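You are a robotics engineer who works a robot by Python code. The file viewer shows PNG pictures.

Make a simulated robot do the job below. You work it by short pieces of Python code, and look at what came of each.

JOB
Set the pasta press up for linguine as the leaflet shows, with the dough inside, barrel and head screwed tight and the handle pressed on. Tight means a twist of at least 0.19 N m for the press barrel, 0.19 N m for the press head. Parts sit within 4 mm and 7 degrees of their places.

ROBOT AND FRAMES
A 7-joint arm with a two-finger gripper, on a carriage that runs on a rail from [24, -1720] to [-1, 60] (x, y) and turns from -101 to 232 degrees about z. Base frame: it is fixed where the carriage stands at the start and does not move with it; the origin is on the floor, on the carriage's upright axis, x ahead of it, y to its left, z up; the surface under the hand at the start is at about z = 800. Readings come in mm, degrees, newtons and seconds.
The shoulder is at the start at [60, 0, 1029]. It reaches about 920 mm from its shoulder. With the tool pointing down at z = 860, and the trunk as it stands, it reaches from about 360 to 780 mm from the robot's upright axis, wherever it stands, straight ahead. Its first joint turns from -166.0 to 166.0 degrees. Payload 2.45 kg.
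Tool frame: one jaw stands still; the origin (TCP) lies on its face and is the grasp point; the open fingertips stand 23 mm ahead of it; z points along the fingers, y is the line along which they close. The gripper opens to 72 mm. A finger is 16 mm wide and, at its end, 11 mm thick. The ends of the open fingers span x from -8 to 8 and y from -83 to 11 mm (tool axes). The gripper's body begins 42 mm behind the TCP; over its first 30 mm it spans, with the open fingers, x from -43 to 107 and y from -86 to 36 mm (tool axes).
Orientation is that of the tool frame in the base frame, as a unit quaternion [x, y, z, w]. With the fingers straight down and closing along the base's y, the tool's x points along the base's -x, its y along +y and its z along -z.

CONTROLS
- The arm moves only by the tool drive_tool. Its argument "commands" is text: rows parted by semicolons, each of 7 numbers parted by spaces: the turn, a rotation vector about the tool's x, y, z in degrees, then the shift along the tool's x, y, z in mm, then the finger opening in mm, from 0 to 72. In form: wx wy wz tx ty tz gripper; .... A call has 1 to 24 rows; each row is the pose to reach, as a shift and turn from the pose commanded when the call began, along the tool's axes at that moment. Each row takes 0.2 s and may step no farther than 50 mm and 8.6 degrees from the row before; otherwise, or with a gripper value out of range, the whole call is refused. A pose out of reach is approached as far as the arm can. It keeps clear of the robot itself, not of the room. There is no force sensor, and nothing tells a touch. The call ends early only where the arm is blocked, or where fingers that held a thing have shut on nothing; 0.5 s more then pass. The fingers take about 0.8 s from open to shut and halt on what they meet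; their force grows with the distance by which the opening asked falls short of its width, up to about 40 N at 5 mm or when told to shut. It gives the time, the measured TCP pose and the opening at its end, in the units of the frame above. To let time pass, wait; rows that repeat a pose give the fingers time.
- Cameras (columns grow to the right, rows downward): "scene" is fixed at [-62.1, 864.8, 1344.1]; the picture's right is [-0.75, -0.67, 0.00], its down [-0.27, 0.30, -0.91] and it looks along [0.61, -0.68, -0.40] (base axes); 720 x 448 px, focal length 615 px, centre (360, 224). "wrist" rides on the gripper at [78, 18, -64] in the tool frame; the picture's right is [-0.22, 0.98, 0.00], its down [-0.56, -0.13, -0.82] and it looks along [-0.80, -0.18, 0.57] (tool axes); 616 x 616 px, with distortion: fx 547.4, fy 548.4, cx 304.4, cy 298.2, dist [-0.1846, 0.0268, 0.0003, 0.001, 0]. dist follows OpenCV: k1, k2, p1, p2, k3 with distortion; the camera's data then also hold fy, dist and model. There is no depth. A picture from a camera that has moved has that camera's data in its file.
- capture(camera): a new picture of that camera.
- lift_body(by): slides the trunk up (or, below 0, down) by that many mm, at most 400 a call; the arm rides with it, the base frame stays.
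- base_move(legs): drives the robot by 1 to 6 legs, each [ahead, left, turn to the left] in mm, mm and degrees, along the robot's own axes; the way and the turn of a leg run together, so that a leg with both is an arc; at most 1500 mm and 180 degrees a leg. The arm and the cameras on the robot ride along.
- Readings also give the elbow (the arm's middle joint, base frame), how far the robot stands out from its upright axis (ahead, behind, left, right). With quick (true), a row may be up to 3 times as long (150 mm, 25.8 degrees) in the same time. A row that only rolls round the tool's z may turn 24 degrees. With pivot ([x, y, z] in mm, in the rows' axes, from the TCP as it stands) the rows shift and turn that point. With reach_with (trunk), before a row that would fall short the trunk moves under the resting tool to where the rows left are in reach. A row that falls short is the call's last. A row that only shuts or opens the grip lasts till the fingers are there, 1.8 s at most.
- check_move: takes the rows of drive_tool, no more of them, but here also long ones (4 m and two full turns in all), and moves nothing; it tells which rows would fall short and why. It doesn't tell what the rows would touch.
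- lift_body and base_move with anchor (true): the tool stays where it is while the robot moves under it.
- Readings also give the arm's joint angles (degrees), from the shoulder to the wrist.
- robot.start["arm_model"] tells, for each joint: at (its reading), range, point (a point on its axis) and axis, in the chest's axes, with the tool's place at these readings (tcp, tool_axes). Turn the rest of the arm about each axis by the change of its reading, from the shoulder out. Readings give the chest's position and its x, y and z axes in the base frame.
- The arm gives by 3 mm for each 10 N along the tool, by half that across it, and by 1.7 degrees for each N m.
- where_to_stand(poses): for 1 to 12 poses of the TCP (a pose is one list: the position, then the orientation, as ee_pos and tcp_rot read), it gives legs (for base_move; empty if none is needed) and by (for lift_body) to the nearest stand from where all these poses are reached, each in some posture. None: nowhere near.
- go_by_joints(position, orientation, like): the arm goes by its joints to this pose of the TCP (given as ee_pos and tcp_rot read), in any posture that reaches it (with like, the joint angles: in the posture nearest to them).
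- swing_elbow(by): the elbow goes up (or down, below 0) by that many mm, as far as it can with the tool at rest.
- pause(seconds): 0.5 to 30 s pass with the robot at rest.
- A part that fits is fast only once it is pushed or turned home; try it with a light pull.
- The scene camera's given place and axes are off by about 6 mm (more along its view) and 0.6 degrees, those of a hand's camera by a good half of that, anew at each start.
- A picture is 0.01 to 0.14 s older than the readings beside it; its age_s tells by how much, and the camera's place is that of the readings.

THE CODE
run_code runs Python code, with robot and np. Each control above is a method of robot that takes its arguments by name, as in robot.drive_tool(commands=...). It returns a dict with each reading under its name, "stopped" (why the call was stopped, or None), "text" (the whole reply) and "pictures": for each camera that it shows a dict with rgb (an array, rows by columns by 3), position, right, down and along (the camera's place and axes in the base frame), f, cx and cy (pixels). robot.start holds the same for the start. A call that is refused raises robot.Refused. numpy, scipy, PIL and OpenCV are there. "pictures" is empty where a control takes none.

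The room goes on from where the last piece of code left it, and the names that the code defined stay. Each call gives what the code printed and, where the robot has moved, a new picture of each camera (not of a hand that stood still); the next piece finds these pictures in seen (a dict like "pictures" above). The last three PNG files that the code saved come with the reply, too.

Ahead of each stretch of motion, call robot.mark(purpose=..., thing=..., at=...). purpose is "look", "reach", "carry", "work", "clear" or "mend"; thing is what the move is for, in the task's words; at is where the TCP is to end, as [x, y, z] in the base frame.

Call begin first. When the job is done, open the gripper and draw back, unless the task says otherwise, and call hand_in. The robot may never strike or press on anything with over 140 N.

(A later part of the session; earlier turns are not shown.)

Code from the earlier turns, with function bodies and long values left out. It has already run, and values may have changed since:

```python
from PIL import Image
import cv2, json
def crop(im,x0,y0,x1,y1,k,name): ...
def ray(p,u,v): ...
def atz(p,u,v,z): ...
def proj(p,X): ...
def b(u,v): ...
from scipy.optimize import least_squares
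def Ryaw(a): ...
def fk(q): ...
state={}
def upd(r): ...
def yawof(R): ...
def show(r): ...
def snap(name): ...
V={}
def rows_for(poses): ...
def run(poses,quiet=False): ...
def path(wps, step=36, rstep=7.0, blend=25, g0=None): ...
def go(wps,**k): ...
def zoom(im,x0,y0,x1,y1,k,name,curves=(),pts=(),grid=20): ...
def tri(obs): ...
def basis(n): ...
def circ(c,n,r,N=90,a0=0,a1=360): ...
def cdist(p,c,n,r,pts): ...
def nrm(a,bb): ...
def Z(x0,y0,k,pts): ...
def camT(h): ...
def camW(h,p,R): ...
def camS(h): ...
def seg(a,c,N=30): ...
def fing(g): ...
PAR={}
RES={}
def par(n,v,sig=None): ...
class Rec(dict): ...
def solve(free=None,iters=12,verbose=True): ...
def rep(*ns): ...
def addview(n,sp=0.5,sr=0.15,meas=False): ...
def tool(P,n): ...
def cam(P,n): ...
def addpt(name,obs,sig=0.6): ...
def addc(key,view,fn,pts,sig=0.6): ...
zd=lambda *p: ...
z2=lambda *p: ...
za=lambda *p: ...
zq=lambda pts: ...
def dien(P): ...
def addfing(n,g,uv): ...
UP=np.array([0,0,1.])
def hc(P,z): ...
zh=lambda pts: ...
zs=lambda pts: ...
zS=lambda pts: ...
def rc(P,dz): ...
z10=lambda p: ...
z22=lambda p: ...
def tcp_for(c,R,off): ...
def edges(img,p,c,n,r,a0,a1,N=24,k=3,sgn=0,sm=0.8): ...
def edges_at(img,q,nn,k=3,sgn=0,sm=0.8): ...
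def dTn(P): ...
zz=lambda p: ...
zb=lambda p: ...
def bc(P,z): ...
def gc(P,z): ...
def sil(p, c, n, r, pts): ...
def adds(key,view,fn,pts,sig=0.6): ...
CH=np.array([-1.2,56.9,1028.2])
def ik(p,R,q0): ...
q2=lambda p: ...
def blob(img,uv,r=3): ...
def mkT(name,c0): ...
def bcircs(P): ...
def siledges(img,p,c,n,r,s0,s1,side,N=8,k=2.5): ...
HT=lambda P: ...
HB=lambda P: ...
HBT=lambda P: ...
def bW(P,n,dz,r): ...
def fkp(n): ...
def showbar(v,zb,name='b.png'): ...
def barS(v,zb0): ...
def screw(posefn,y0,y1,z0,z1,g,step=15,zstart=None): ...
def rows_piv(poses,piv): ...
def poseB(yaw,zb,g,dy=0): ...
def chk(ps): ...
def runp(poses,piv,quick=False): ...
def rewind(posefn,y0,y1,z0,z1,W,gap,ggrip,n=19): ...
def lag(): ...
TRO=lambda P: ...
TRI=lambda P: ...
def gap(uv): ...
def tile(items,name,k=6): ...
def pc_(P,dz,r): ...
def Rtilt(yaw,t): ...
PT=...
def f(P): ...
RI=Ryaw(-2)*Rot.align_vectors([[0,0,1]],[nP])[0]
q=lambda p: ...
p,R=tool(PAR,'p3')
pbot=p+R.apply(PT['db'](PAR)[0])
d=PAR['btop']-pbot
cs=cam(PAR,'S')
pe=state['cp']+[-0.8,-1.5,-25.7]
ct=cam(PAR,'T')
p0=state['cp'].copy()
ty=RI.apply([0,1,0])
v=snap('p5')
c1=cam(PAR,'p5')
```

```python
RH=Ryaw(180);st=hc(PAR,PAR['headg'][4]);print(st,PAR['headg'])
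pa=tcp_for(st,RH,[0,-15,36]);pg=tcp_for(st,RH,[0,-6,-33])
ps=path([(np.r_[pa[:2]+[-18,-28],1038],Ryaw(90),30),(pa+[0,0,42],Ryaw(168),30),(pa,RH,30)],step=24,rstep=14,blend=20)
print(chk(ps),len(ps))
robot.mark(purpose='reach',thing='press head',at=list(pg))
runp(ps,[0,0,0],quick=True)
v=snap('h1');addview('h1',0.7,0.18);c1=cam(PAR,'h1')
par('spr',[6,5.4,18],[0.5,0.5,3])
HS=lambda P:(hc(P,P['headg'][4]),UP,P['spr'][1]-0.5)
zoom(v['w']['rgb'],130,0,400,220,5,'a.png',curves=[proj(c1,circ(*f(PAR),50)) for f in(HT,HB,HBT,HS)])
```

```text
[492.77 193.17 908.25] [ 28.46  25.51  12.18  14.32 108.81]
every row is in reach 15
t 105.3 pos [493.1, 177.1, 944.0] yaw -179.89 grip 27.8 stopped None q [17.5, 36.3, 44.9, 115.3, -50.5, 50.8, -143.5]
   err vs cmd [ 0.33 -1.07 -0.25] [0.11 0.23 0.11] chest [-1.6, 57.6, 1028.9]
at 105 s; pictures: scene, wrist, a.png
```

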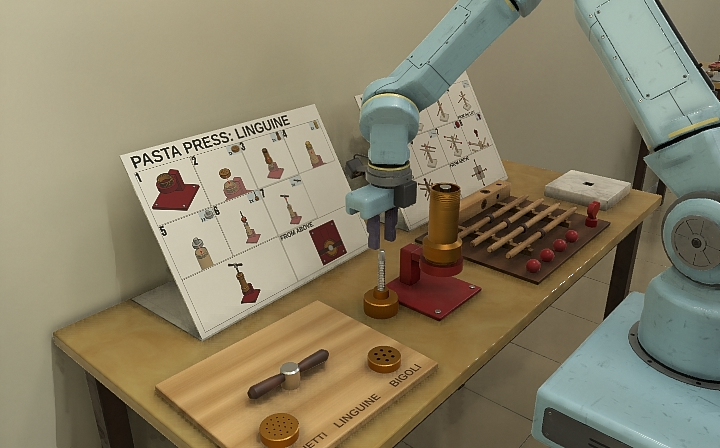

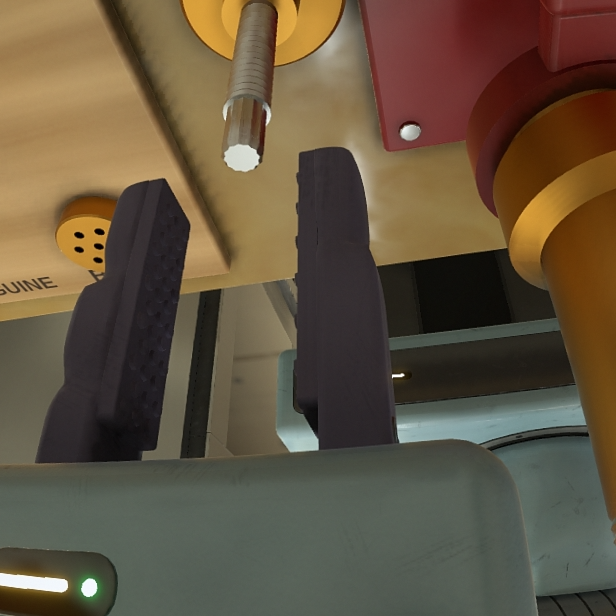

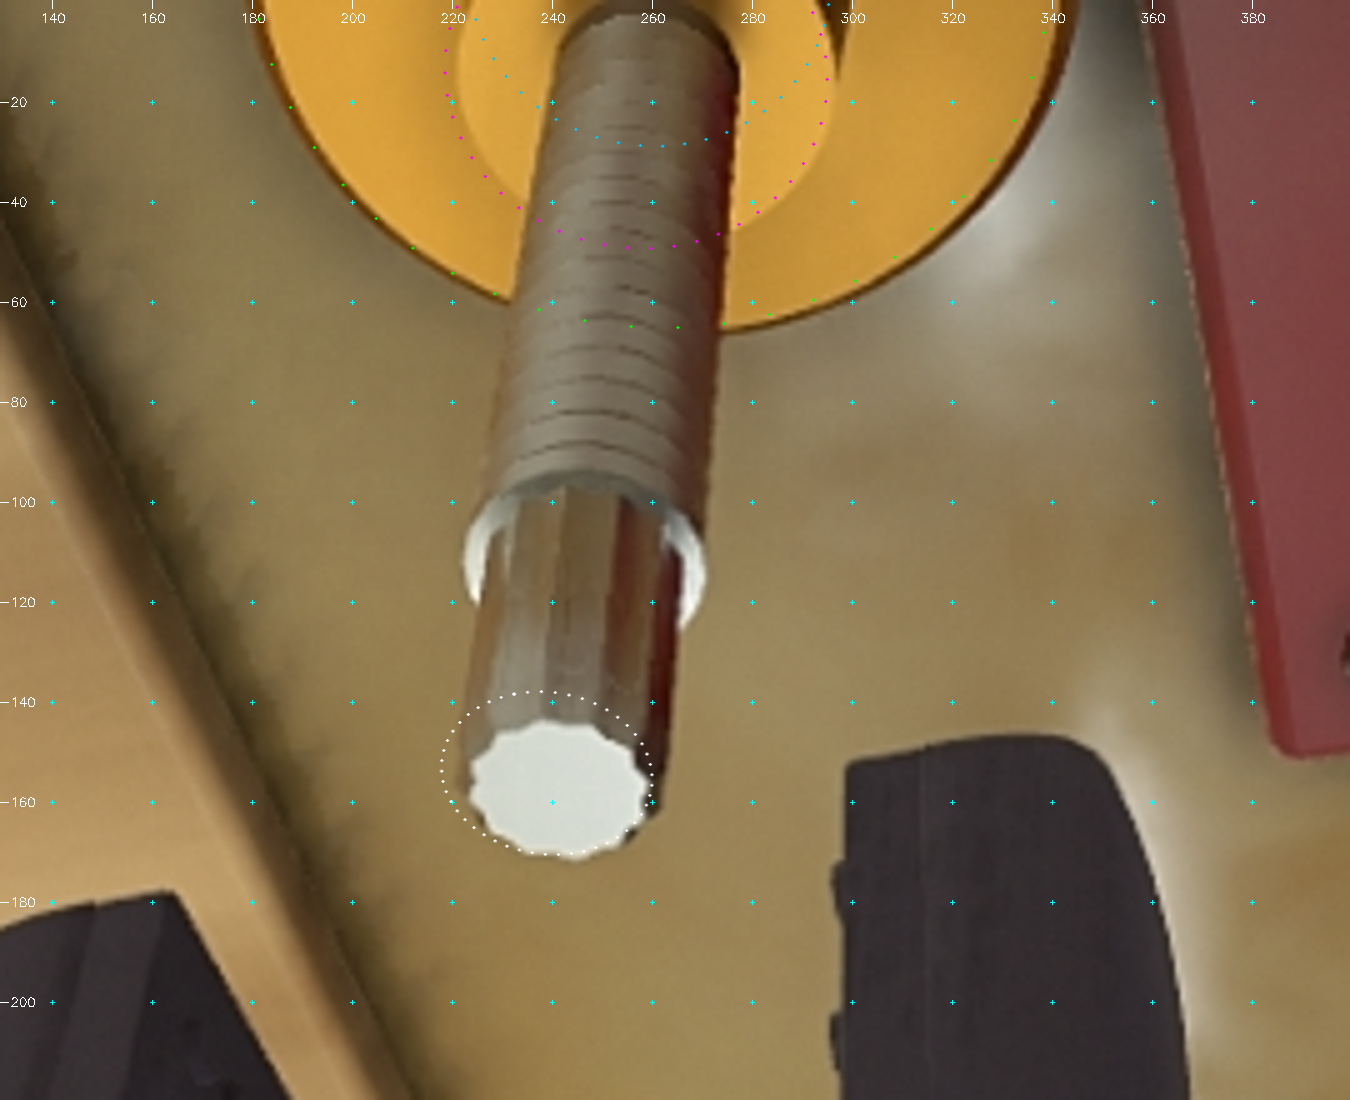

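```python
q=lambda p:Z(130,0,5,p)
addc('htop','h1',HT,q([(268,20),(305,130),(380,220),(480,285),(760,322),(880,280),(980,200),(1045,95),(1062,20)]))
addc('hbt','h1',HBT,q([(458,50),(470,130),(510,187),(760,215),(815,155),(836,80)]))
addpt('spindle',dict(h1=q((559,789))),0.7);addpt('screwF1',dict(h1=(410.3,131.5)),0.8)
HSH=lambda P:(hc(P,P['headg'][4]-P['spr'][2]),UP,P['spr'][0])
addc('hsh','h1',HSH,q([(463,565),(485,510),(530,480),(585,469),(650,487),(695,535),(706,580),(690,620),(472,598)]))
adds('hss','h1',HSH,q([(545,130),(520,255),(500,370),(734,170),(724,300),(713,430)]))
solve();rep('head','headg','spr','v_h1','he','btop')
p,R=tool(PAR,'h1');rel=R.inv().apply(hc(PAR,PAR['headg'][4])-p);print(rel)
st=state['cp']+RH.apply(rel);rs=PAR['spr'][0]
pb=tcp_for(st,RH,[0,-rs-4.5,-33]);pc=tcp_for(st,RH,[0,-rs+0.3,-33])
robot.mark(purpose='reach',thing='press head',at=list(pc))
run(path([(pb,RH,22)],step=20)+[((pb+pc)/2,RH,17),(pc,RH,14),(pc,RH,0)])
v=snap('h2');addview('h2');c1=cam(PAR,'h2')
zoom(v['w']['rgb'],140,0,420,480,2.8,'a.png',curves=[proj(c1,circ(*f(PAR),50)) for f in(HT,HB,HBT,HS,HSH)])
```

```text
it 8 {'p_l5@S': 1.5, 'headside@d1': 1.1, 'headbot@d1': 1.5, 'bossb@d1': 1.8, 'rt@s2': 1.1, 'rb@s2': 1.1, 'dieTbot@T': 1.1, 'ro@d3': 1.4, 'si@d3': 1.2, 'tb@d4': 1.9, 'bro@b2': 1.9, 'bri@b2': 1.7, 'bTro@T': 1.1, 'bTc1@T': 2.0, 'hb@d4': 1.7, 'pdt@d2': 1.0, 'tro@g5': 1.7, 'pst@p1': 1.0, 'pTsb@T': 1.2}
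head [492.84 193.08] +- [0.25 0.22]
headg [ 28.45  25.51  12.06  14.14 109.02] +- [0.08 0.27 0.05 0.13 0.41]
spr [ 5.97  5.4  16.65] +- [0.05 0.5  0.34]
v_h1 [-0.13  0.55 -1.08  0.1  -0.04 -0.09] +- [0.47 0.36 0.48 0.09 0.13 0.17]
he [-0.61 -0.22  0.38 -0.03  0.07 -0.06] +- [0.27 0.26 0.35 0.06 0.07 0.08]
btop [444.24  96.24 998.21] +- [0.3  0.26 0.47]
[  0.1  -14.6   34.69]
t 107.5 pos [493.8, 186.9, 875.8] yaw 180.00 grip 11.2 stopped None q [11.5, 43.1, 38.1, 116.4, -56.0, 42.3, -133.6]
   err vs cmd [ 0.93 -0.2  -0.76] [-0.11  0.34  0.  ] chest [-1.6, 57.7, 1028.9]
at 108 s; pictures: scene, wrist, a.png
```

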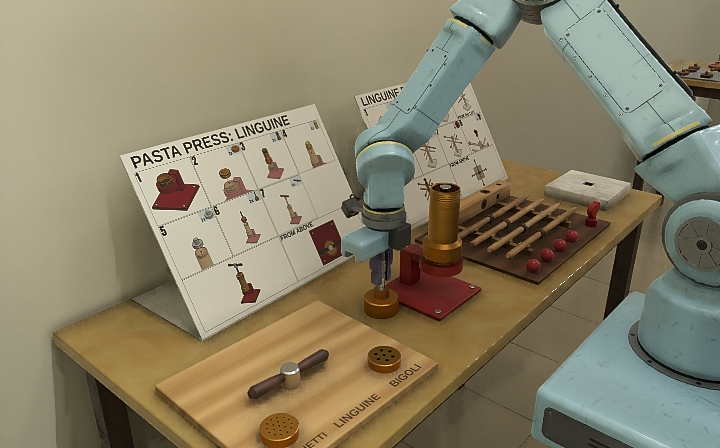

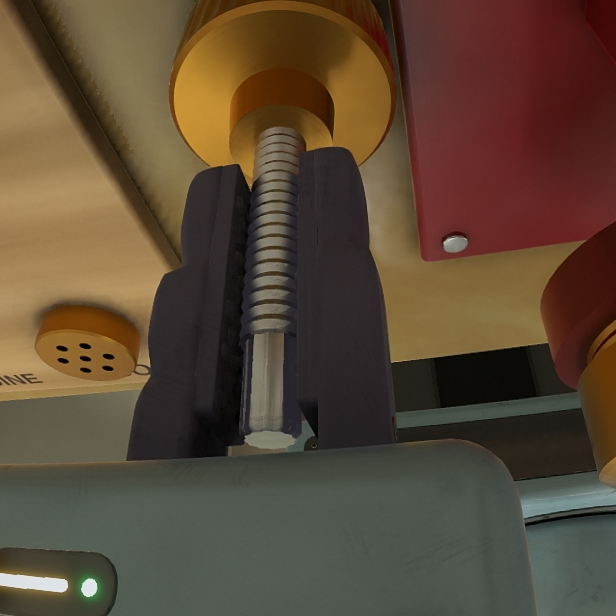

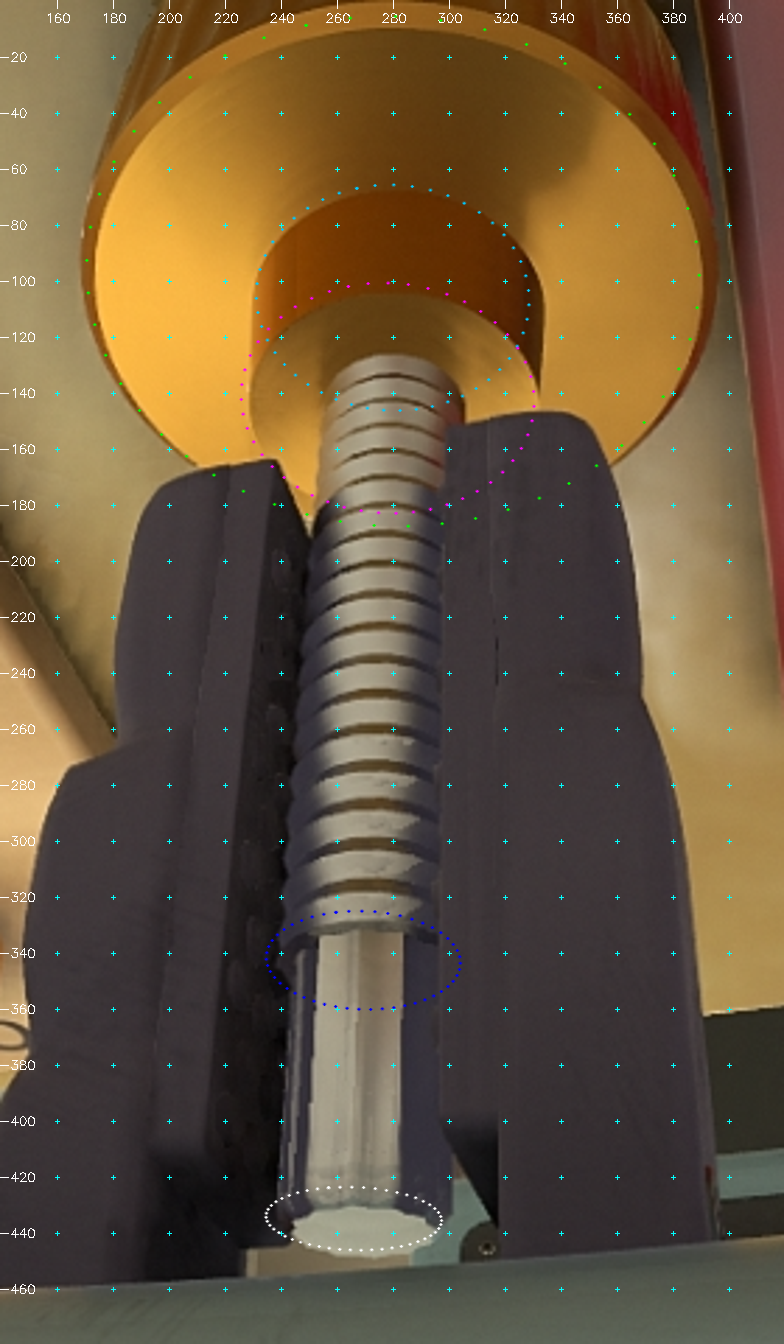

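```python
q=lambda p:Z(140,0,2.8,p)
hT=mkT('hT',[0,-5.8,-33])
HTT=dict(top=lambda P:hT(P,P['headg'][4]-P['headg'][1],P['hrim'][0]),bb=lambda P:hT(P,P['headg'][4]-P['headg'][1],P['headg'][2]+0.2),bt=lambda P:hT(P,P['headg'][4]-P['headg'][1]-P['headg'][3],P['headg'][2]),sh=lambda P:hT(P,P['spr'][2],P['spr'][0]))
img=V['h2']['w']['rgb']
addc('hTtop','T',HTT['top'],q([(95,270),(115,175),(190,90),(290,42),(400,28),(510,46),(610,103),(680,190),(702,285),(685,375),(640,442),(170,440),(118,365)]))
addc('hTbb','T',HTT['bb'],q([(262,260),(310,211),(395,189),(475,208),(530,255)]))
addc('hTbt','T',HTT['bt'],q([(250,400),(275,338),(330,303),(395,292),(460,305),(520,352)]))
uvh=q((360,1231));RES['hTc']=lambda P:(proj(cam(P,'T'),P['hT'])[0]-uvh)/0.8
addpt('screwF1',dict(h2=(455.5,244)),0.8)
def f(P):
    p,R=tool(P,'h2');return (p+R.apply(hT(P,P['headg'][4],0)[0])-hc(P,0))/[0.3,0.7,0.3]
RES['head_same']=f
solve();rep('hT','hTn','hrim','headg','v_h2')
offH=hT(PAR,PAR['headg'][4],0)[0];print(offH)
ph=tcp_for(PAR['btop']+[0,0,12],RH,offH);p0=state['cp'].copy()
ps=path([(np.r_[p0[:2]+[-4,-6],ph[2]+12],RH,0),(ph+[6,12,8],RH,0),(ph,RH,0)],step=32,blend=40)
print(chk(ps));print([np.round(a[0]+RH.apply(offH)-PAR['btop']) for a in ps])
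robot.mark(purpose='carry',thing='press head',at=list(ph-[0,0,14]))
run(ps)
v=snap('h3');addview('h3',0.7,0.2);c1=cam(PAR,'h3');ct=cam(PAR,'T');cs=cam(PAR,'S');p,R=tool(PAR,'h3')
zoom(v['w']['rgb'],140,0,420,200,4.5,'a.png',curves=[proj(ct,circ(*f(PAR),50)) for f in HTT.values()]+[proj(c1,circ(*TRO(PAR),50))])
zoom(v['s']['rgb'],415,135,480,215,15,'b.png',curves=[proj(cs,circ(*TRO(PAR),30))]+[proj(cs,p+R.apply(circ(*hT(PAR,PAR['headg'][4]-h,28.45),30))) for h in(0,24)])
```

```text
it 11 {'p_l5@S': 1.5, 'headside@d1': 1.1, 'headbot@d1': 1.5, 'bossb@d1': 1.7, 'rt@s2': 1.1, 'rb@s2': 1.1, 'p_screwF1@d1': 1.0, 'dieTbot@T': 1.1, 'ro@d3': 1.4, 'si@d3': 1.2, 'tb@d4': 1.9, 'bro@b2': 1.9, 'bri@b2': 1.7, 'bTro@T': 1.1, 'bTc1@T': 2.0, 'hb@d4': 1.6, 'pdt@d2': 1.0, 'tro@g5': 1.7, 'pst@p1': 1.0, 'pTsb@T': 1.2, 'hbt@h1': 1.1, 'hTtop@T': 1.2, 'hTbb@T': 2.5}
hT [ -2.12  -6.19 -32.14] +- [0.49 0.26 0.39]
hTn [0.82 0.34] +- [0.31 0.13]
hrim [27.] +- [0.06]
headg [ 28.47  25.56  12.13  14.15 109.06] +- [0.08 0.27 0.05 0.11 0.34]
v_h2 [ 0.23  0.28 -0.05  0.05 -0.06 -0.02] +- [0.38 0.37 0.32 0.14 0.14 0.14]
[-0.56 -5.54 76.91]
every row is in reach
[array([  48.,   96., -182.]), array([  47.,   95., -153.]), array([  47.,   94., -123.]), array([ 46.,  94., -94.]), array([ 46.,  93., -64.]), array([ 45.,  92., -34.]), array([44., 91., -6.]), array([40., 81., 14.]), array([31., 63., 22.]), array([15., 31., 21.]), array([ 4.,  8., 17.]), array([ 0.,  0., 12.])]
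t 110.4 pos [444.5, 92.1, 1088.2] yaw -179.89 grip 11.2 stopped None q [50.6, 18.2, 67.4, 116.1, -38.6, 68.7, -172.5]
   err vs cmd [-0.27  1.45  1.05] [0.11 0.11 0.11] chest [-1.5, 57.7, 1029.4]
at 110 s; pictures: scene, wrist, a.png, b.png
```

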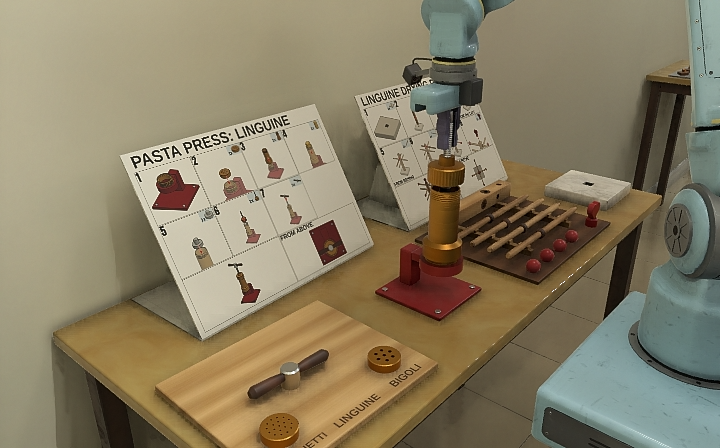

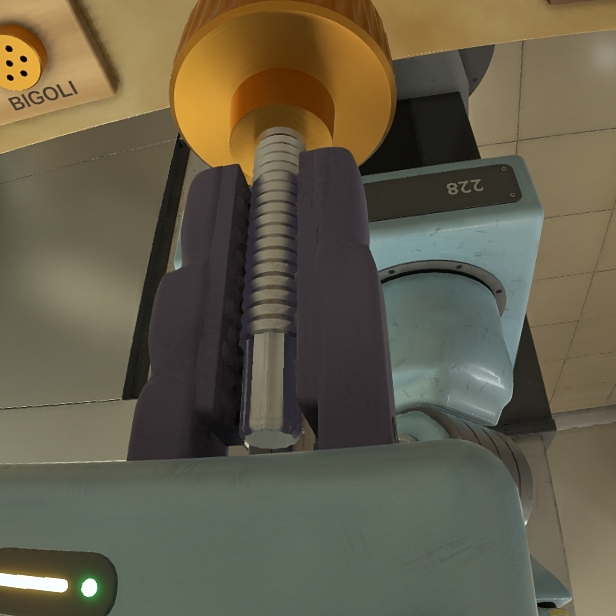

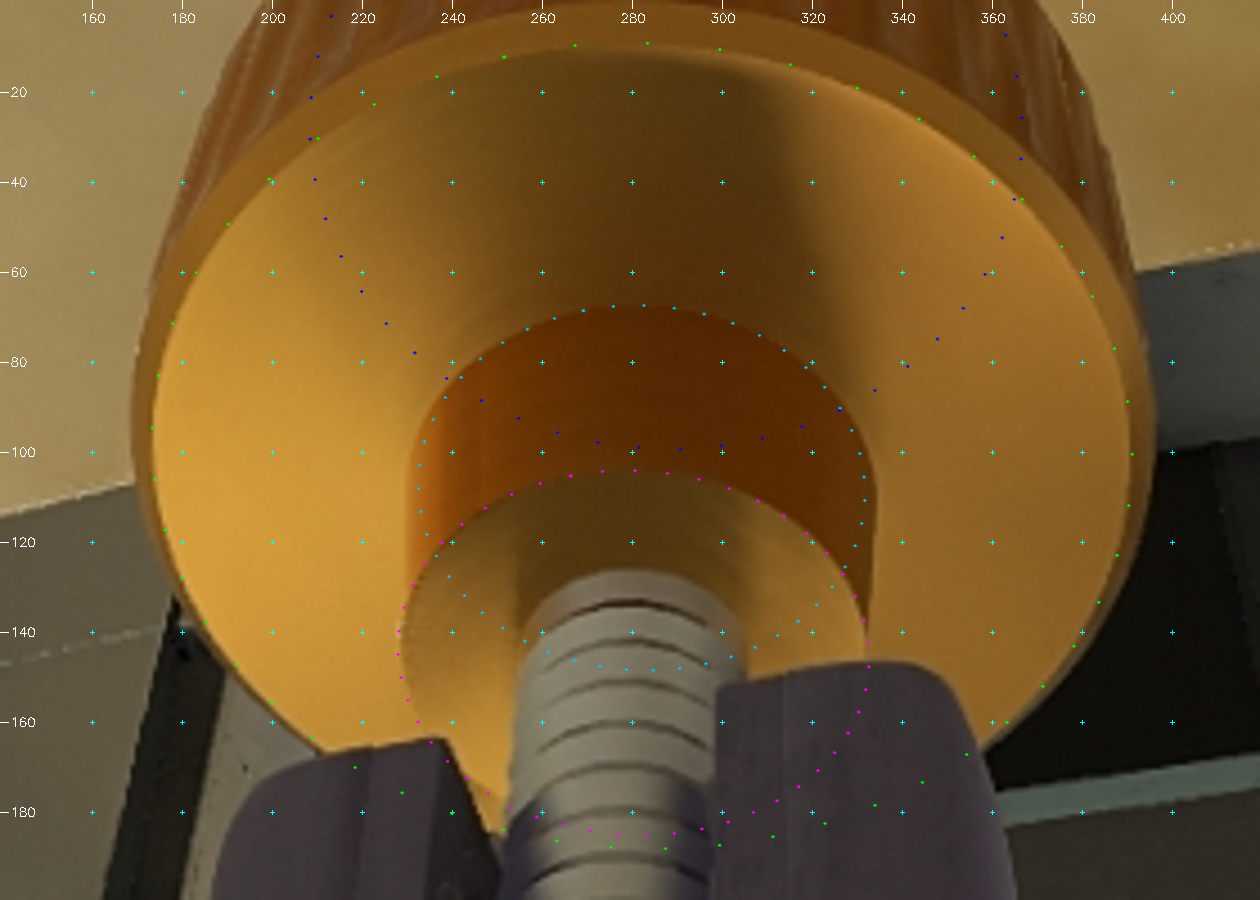

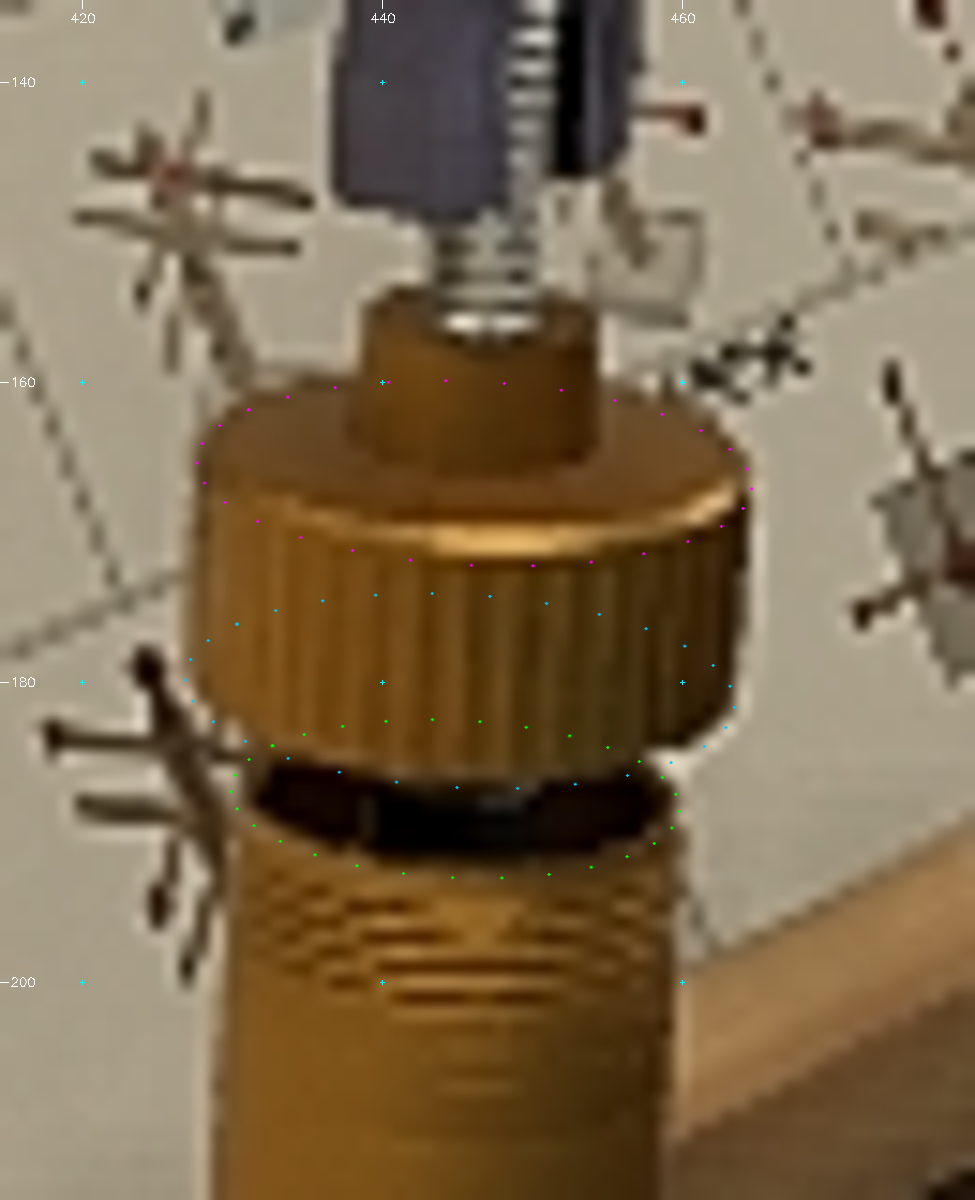

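```python
for k in('hTbb@T','hb@d4','bossb@d1','bossb@s2','tb@d4','bTc1@T'): RES.pop(k,None)
def f(P):
    p,R=tool(P,'h2');return R.apply(nrm(*P['hTn']))[:2]/[0.002,0.004]
RES['head_up']=f
ob={}
for n_,uv,r_ in(('h3',(10,66),5),('h2',(85.5,358.5),6),('h1',(98.5,246),5),('d2',(535.5,43),15),('g3',(595,46),5)):
    ob[n_]=blob(V[n_]['w']['rgb'],uv,r_)
ob['S']=Z(355,315,14,(410,561));print(ob)
addpt('big0',ob,0.5)
RES['big0z']=lambda P:[(P['p_big0'][2]-P['p_sp0'][2])/0.1]
def hW(P,n,dz,r):
    p,R=tool(P,n);c,nn,_=hT(P,dz,r);return p+R.apply(c),R.apply(nn),r
imS=V['h3']['s']['rgb'];c=PAR['btop']
for r_,s0,s1 in((28.45,17,32),(24,-50,-20)):
    e=[np.median(sil(cs,c,UP,r_,siledges(imS,cs,c,UP,r_,s0,s1,sd,10,2))) for sd in(1,-1)];print(e,'right offset mm',(e[0]-e[1])/2*1.62,'r',r_+(e[0]+e[1])/2*1.62)
adds('h3cap','S',lambda P:hW(P,'h3',97,28.45),np.vstack([siledges(imS,cs,c,UP,28.45,17,32,sd,6,2) for sd in(1,-1)]),0.5)
adds('h3tube','S',lambda P:(P['btop'],UP,24),np.vstack([siledges(imS,cs,c,UP,24,-50,-20,sd,6,2) for sd in(1,-1)]),0.5)
solve();rep('hT','hTn','v_h3','btop','he')
hb_=hW(PAR,'h3',PAR['headg'][4],0);print(hb_,PAR['btop']-hb_[0],tool(PAR,'h3')[0]-state['cp'])
```

```text
{'h3': array([ 8.97, 63.01]), 'h2': array([ 84.96, 358.23]), 'h1': array([ 98.32, 246.  ]), 'd2': array([535.09,  42.98]), 'g3': array([591.09,  46.33]), 'S': array([383.82, 354.61])}
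[np.float64(0.17094819392217347), np.float64(0.2537064934387636)] right offset mm -0.06703422260843801 r 28.793970296762357
[np.float64(0.11336286991483273), np.float64(-0.1777672402990988)] right offset mm 0.23581538927328455 r 23.947832459988746
it 3 {'p_l5@S': 1.5, 'headside@d1': 1.1, 'headbot@d1': 1.5, 'rb@s2': 1.0, 'p_screwF1@d1': 1.1, 'dieTbot@T': 1.1, 'ro@d3': 1.4, 'si@d3': 1.2, 'bro@b2': 1.9, 'bri@b2': 1.7, 'p_spindle@g3': 1.1, 'pdt@d2': 1.1, 'tri@g4': 1.0, 'tro@g5': 1.7, 'pst@p1': 1.0, 'pTsb@T': 1.2, 'hTtop@T': 1.1}
hT [ -1.09  -5.88 -32.53] +- [0.29 0.22 0.36]
hTn [0.12 0.15] +- [0.15 0.1 ]
v_h3 [ 0.16  0.16 -0.02  0.01 -0.03  0.  ] +- [0.49 0.59 0.67 0.12 0.16 0.15]
btop [444.05  96.17 998.32] +- [0.26 0.23 0.45]
he [-0.49 -0.19  0.27 -0.02  0.08 -0.06] +- [0.24 0.24 0.34 0.05 0.06 0.08]
(array([ 443.96,   96.9 , 1010.73]), array([ 0., -0., -1.]), 0) [  0.09  -0.73 -12.42] [0.08 0.59 0.3 ]
at 110 s; pictures: none, as the robot has not moved
```

```python
PIVH=np.array([-0.9,-5.7,0]);LH=hT(PAR,PAR['headg'][4],0)[0][2];AXH=PAR['btop'][:2]+[0,-0.45]
def poseH(yaw,zb,g,dy=0):
    R=Ryaw(yaw);return (tcp_for(np.r_[AXH,zb+LH],R,PIVH-[0,dy,0]),R,g)
print(poseH(180,1010,0)[0]-state['cp'])
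ps=[poseH(y_,z_,0) for y_,z_ in((179,1006.5),(177,1002),(175.5,999),(175,996),(175,992.8))]
robot.mark(purpose='carry',thing='press head',at=list(ps[-1][0]))
runp(ps,PIVH)
v=snap('h4');print(fkp('h4')-v['cp'],fkp('h3')-V['h3']['cp']);cs=cam(PAR,'S');ct=cam(PAR,'T')
def showhead(v,zb,name='b.png'):
    c=np.r_[PAR['btop'][:2],zb]
    zoom(v['s']['rgb'],415,145,480,225,14,name,curves=[proj(cs,circ(c+[0,0,h],UP,r,30)) for h,r in((0,28.45),(24,28.45),(39.7,12.1))])
showhead(v,996.3)
zoom(v['w']['rgb'],140,0,420,200,4,'a.png',curves=[proj(ct,circ(*f(PAR),50)) for f in HTT.values()])
```

```text
[ 0.19 -0.63 -0.43]
t 111.7 pos [444.6, 90.4, 1071.6] yaw 174.96 grip 11.2 stopped None q [50.5, 20.6, 68.2, 118.1, -41.1, 65.7, -163.0]
   err vs cmd [0.15 0.44 2.08] [-0.12 -0.22 -0.04] chest [-1.1, 58.5, 1029.5]
[ 0.07 -0.44  1.  ] [-0.39 -0.42  0.67]
at 112 s; pictures: scene, wrist, b.png, a.png
```

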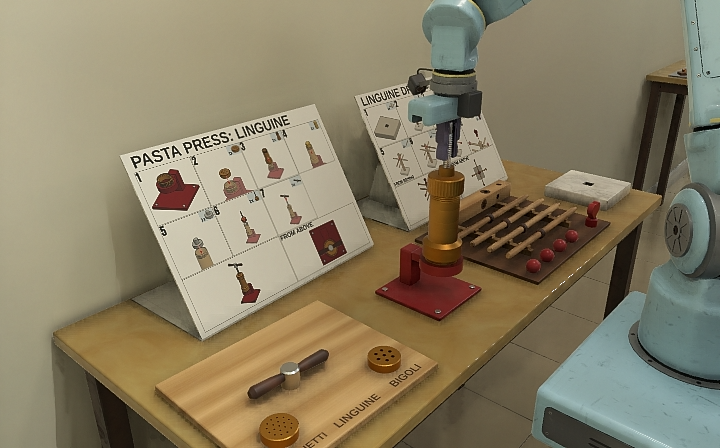

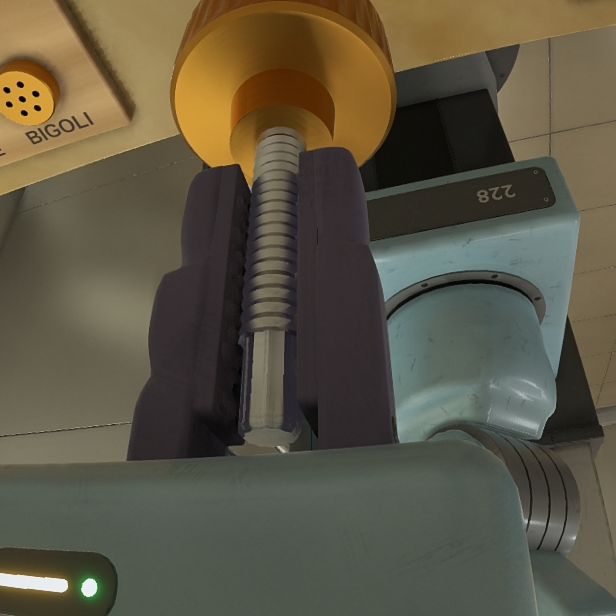

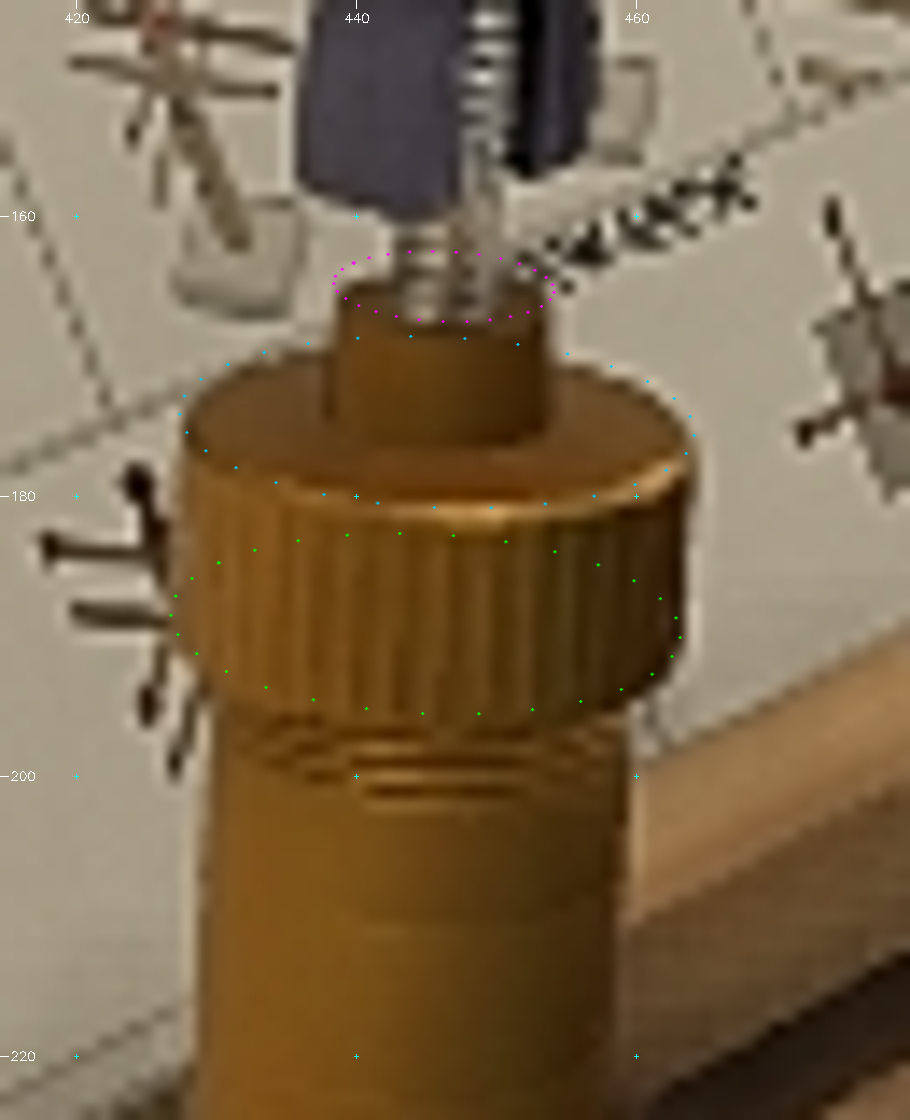

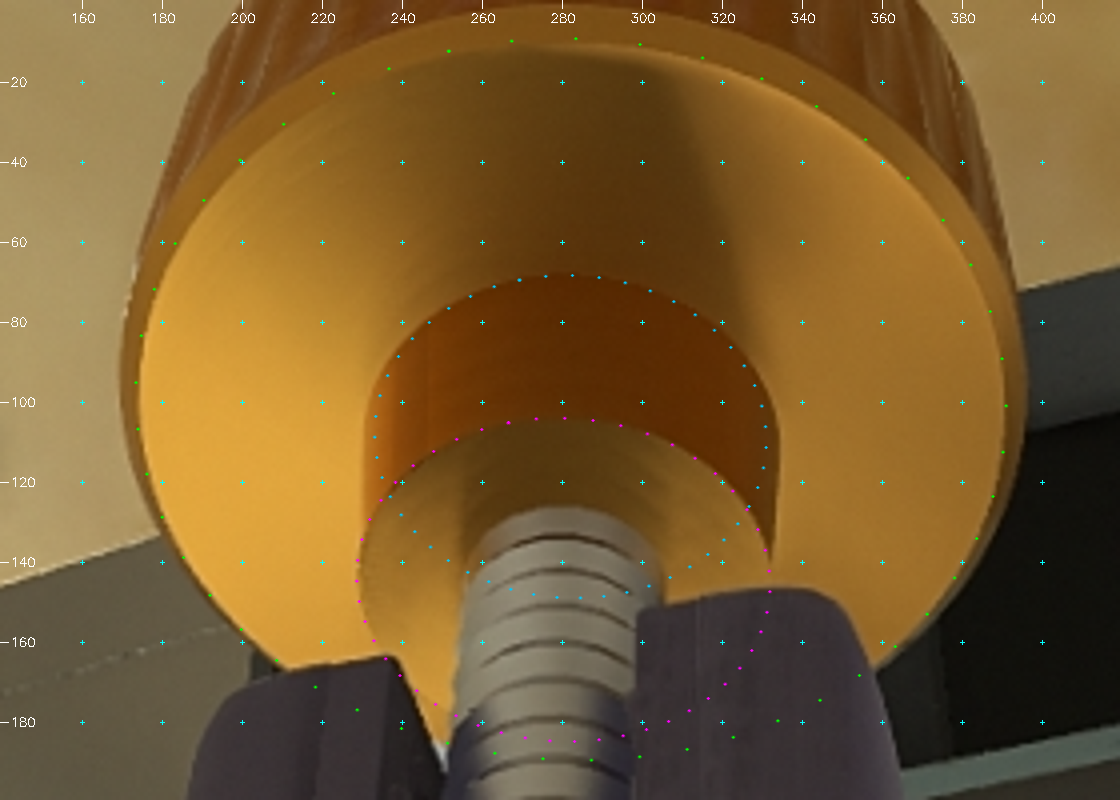

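```python
def headS(v,z0):
    imS=v['s']['rgb'];out=[]
    for _ in range(2):
        c=np.r_[PAR['btop'][:2],z0]
        pts=np.vstack([edges(imS,cs,c+[0,0,25.3],UP,27.3,304+s_*32,304+s_*58,6,2,sgn=1,sm=0.5) for s_ in(1,-1)])
        z0+=least_squares(lambda x:cdist(cs,c+[0,0,25.3+x[0]],UP,27.3,pts),[0],loss='soft_l1',f_scale=0.3).x[0]
    return round(z0,2)
dz0=1010.7-headS(V['h3'],1010.7);print(dz0,headS(V['h4'],994)+dz0)
z=991.8;y=175
print(chk(screw(poseH,175,-180,z,z-3,0,step=17)))
robot.mark(purpose='work',thing='press head',at=list(poseH(-180,z-3,0)[0]))
for dy in(175,180):
    r=runp(screw(poseH,y,y-dy,z,z-dy/120,0,step=8.5),PIVH);y-=dy;z-=dy/120;print('lag',lag())
    v=snap('h5_%d'%y);print(y,z,fk(v['q'])[0]+CH-v['cp'],headS(v,z+2)+dz0)
    if r['stopped'] or np.mean(lag())>0.3: break
showhead(v,z+2)
```

```text
-1.0599999999999454 993.5200000000001
every row is in reach
t 116.3 pos [443.0, 102.0, 1069.3] yaw 0.46 grip 11.2 stopped None q [20.8, 11.6, 31.4, 118.1, -24.1, 61.4, -2.3]
   err vs cmd [-0.15  0.58  2.24] [0.   0.23 0.46] chest [-1.4, 58.5, 1029.4]
lag (np.float64(0.46), np.float64(0.48))
0 990.3416666666666 [-0.43  0.01  1.95] 991.75
at 116 s; pictures: scene, wrist, b.png
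```

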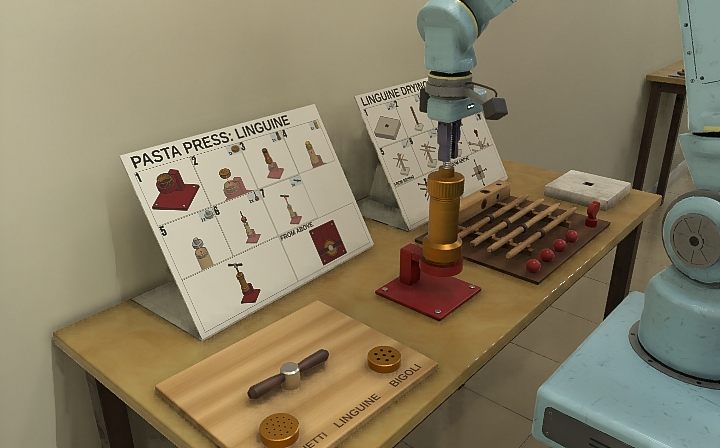

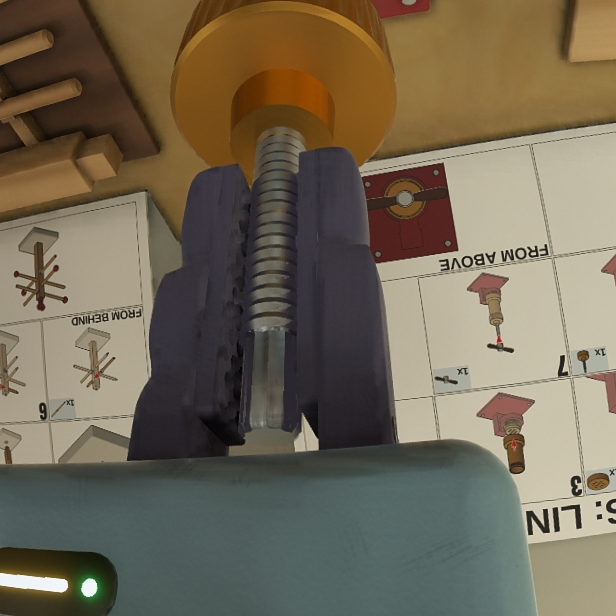

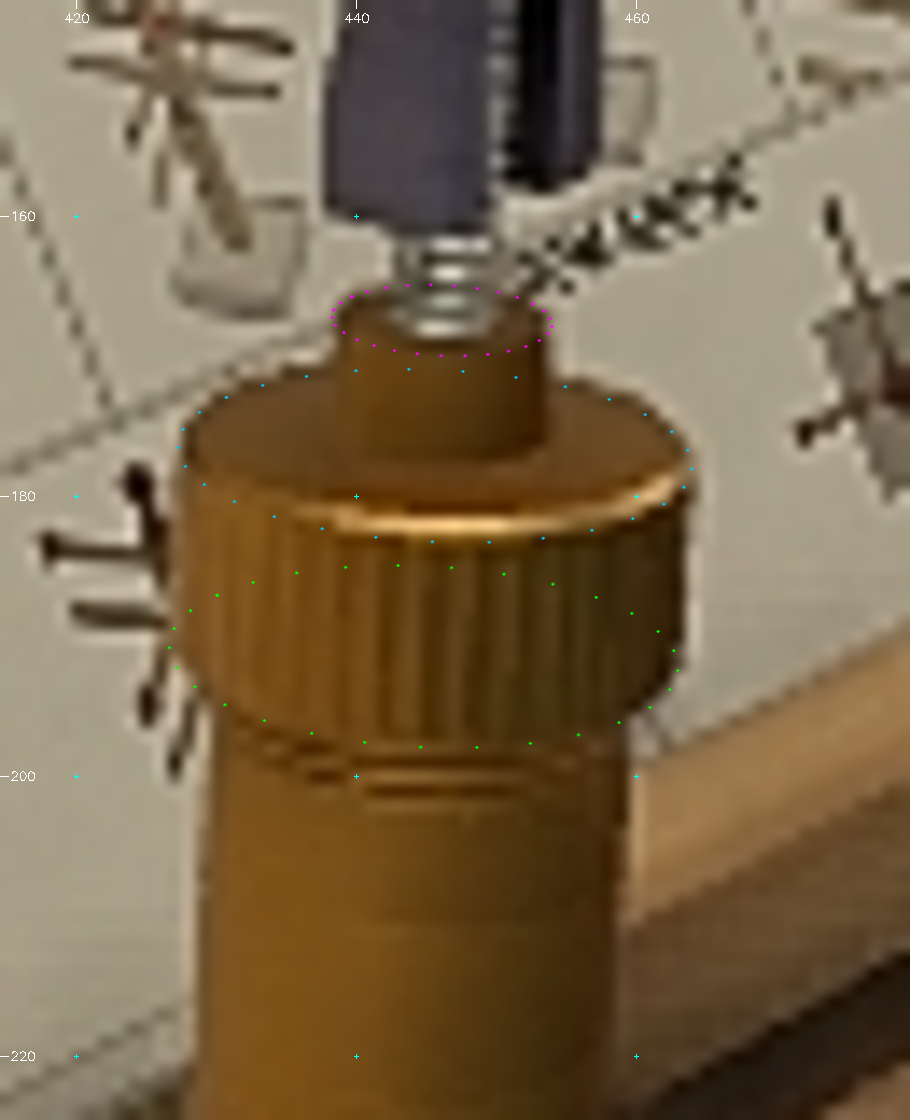

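```python
def findc(n,X,ref='d3',r=9):
    # locate leaflet point X in view n by plane-warped template match
    Lp=np.array([PAR[k] for k in('p_lc','p_l1','p_l2','p_l3','p_l4','p_l5','p_l6','p_fromabove')]);Ln=np.linalg.svd(Lp-Lp.mean(0))[2][2]
    a=np.cross(Ln,UP);a/=np.linalg.norm(a);b_=np.cross(Ln,a)
    def patch(n_,h):
        g=np.arange(-h,h+.01,0.25);A,B=np.meshgrid(g,g);uv=proj(cam(PAR,n_),X+A.reshape(-1,1)*a+B.reshape(-1,1)*b_).astype(np.float32).reshape(len(g),len(g),2)
        return cv2.remap(V[n_]['w']['rgb'],uv[...,0],uv[...,1],cv2.INTER_CUBIC)
    m=cv2.matchTemplate(patch(n,r+10),patch(ref,r),cv2.TM_CCOEFF_NORMED);j,i=np.unravel_index(m.argmax(),m.shape)
    return proj(cam(PAR,n),X+(i*0.25-10)*a+(j*0.25-10)*b_)[0],m.max()
for n_ in('b6','b9_0','h5_0'):
    addview(n_);V[n_]['p0']=V[n_]['cp']+[0,0,(V[n_]['p']-V[n_]['cp'])[2]];V[n_]['R0']=V[n_]['cR']
    uv,sc_=findc(n_,PAR['p_fromabove']);o,d=ray(cam(PAR,n_),*uv);e=PAR['p_fromabove']-o
    print(n_,uv,sc_,'yaw err',np.degrees(np.arctan2(e[1],e[0])-np.arctan2(d[1],d[0]))*np.hypot(*e[:2])/(np.hypot(*e[:2])-78),'read',yawof(V[n_]['R']))
A=np.hstack([V[n_]['w']['rgb'][300:460,225:320] for n_ in('h2','h3','h4','h5_0')]);Image.fromarray(A).resize((A.shape[1]*4,A.shape[0]*4),Image.BICUBIC).save('a.png')
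A=np.vstack([V[n_]['w']['rgb'][0:70,165:400] for n_ in('h3','h4','h5_0')]);Image.fromarray(A).resize((A.shape[1]*6,A.shape[0]*6),Image.BICUBIC).save('b.png')
Image.fromarray(V['p1']['w']['rgb'][235:460,150:265][::-1,::-1]).resize((690,1350),Image.BICUBIC).save('c.png')
```

```text
b6 [392.73 274.27] 0.9672567 yaw err -0.12363339125793653 read 0.0
b9_0 [395.03 280.46] 0.9596792 yaw err -0.3921115034291091 read -0.11459152082900123
h5_0 [405.04 198.25] 0.953922 yaw err 0.5776833539746339 read 0.4583637915082007
at 116 s; pictures: a.png, b.png, c.png
```

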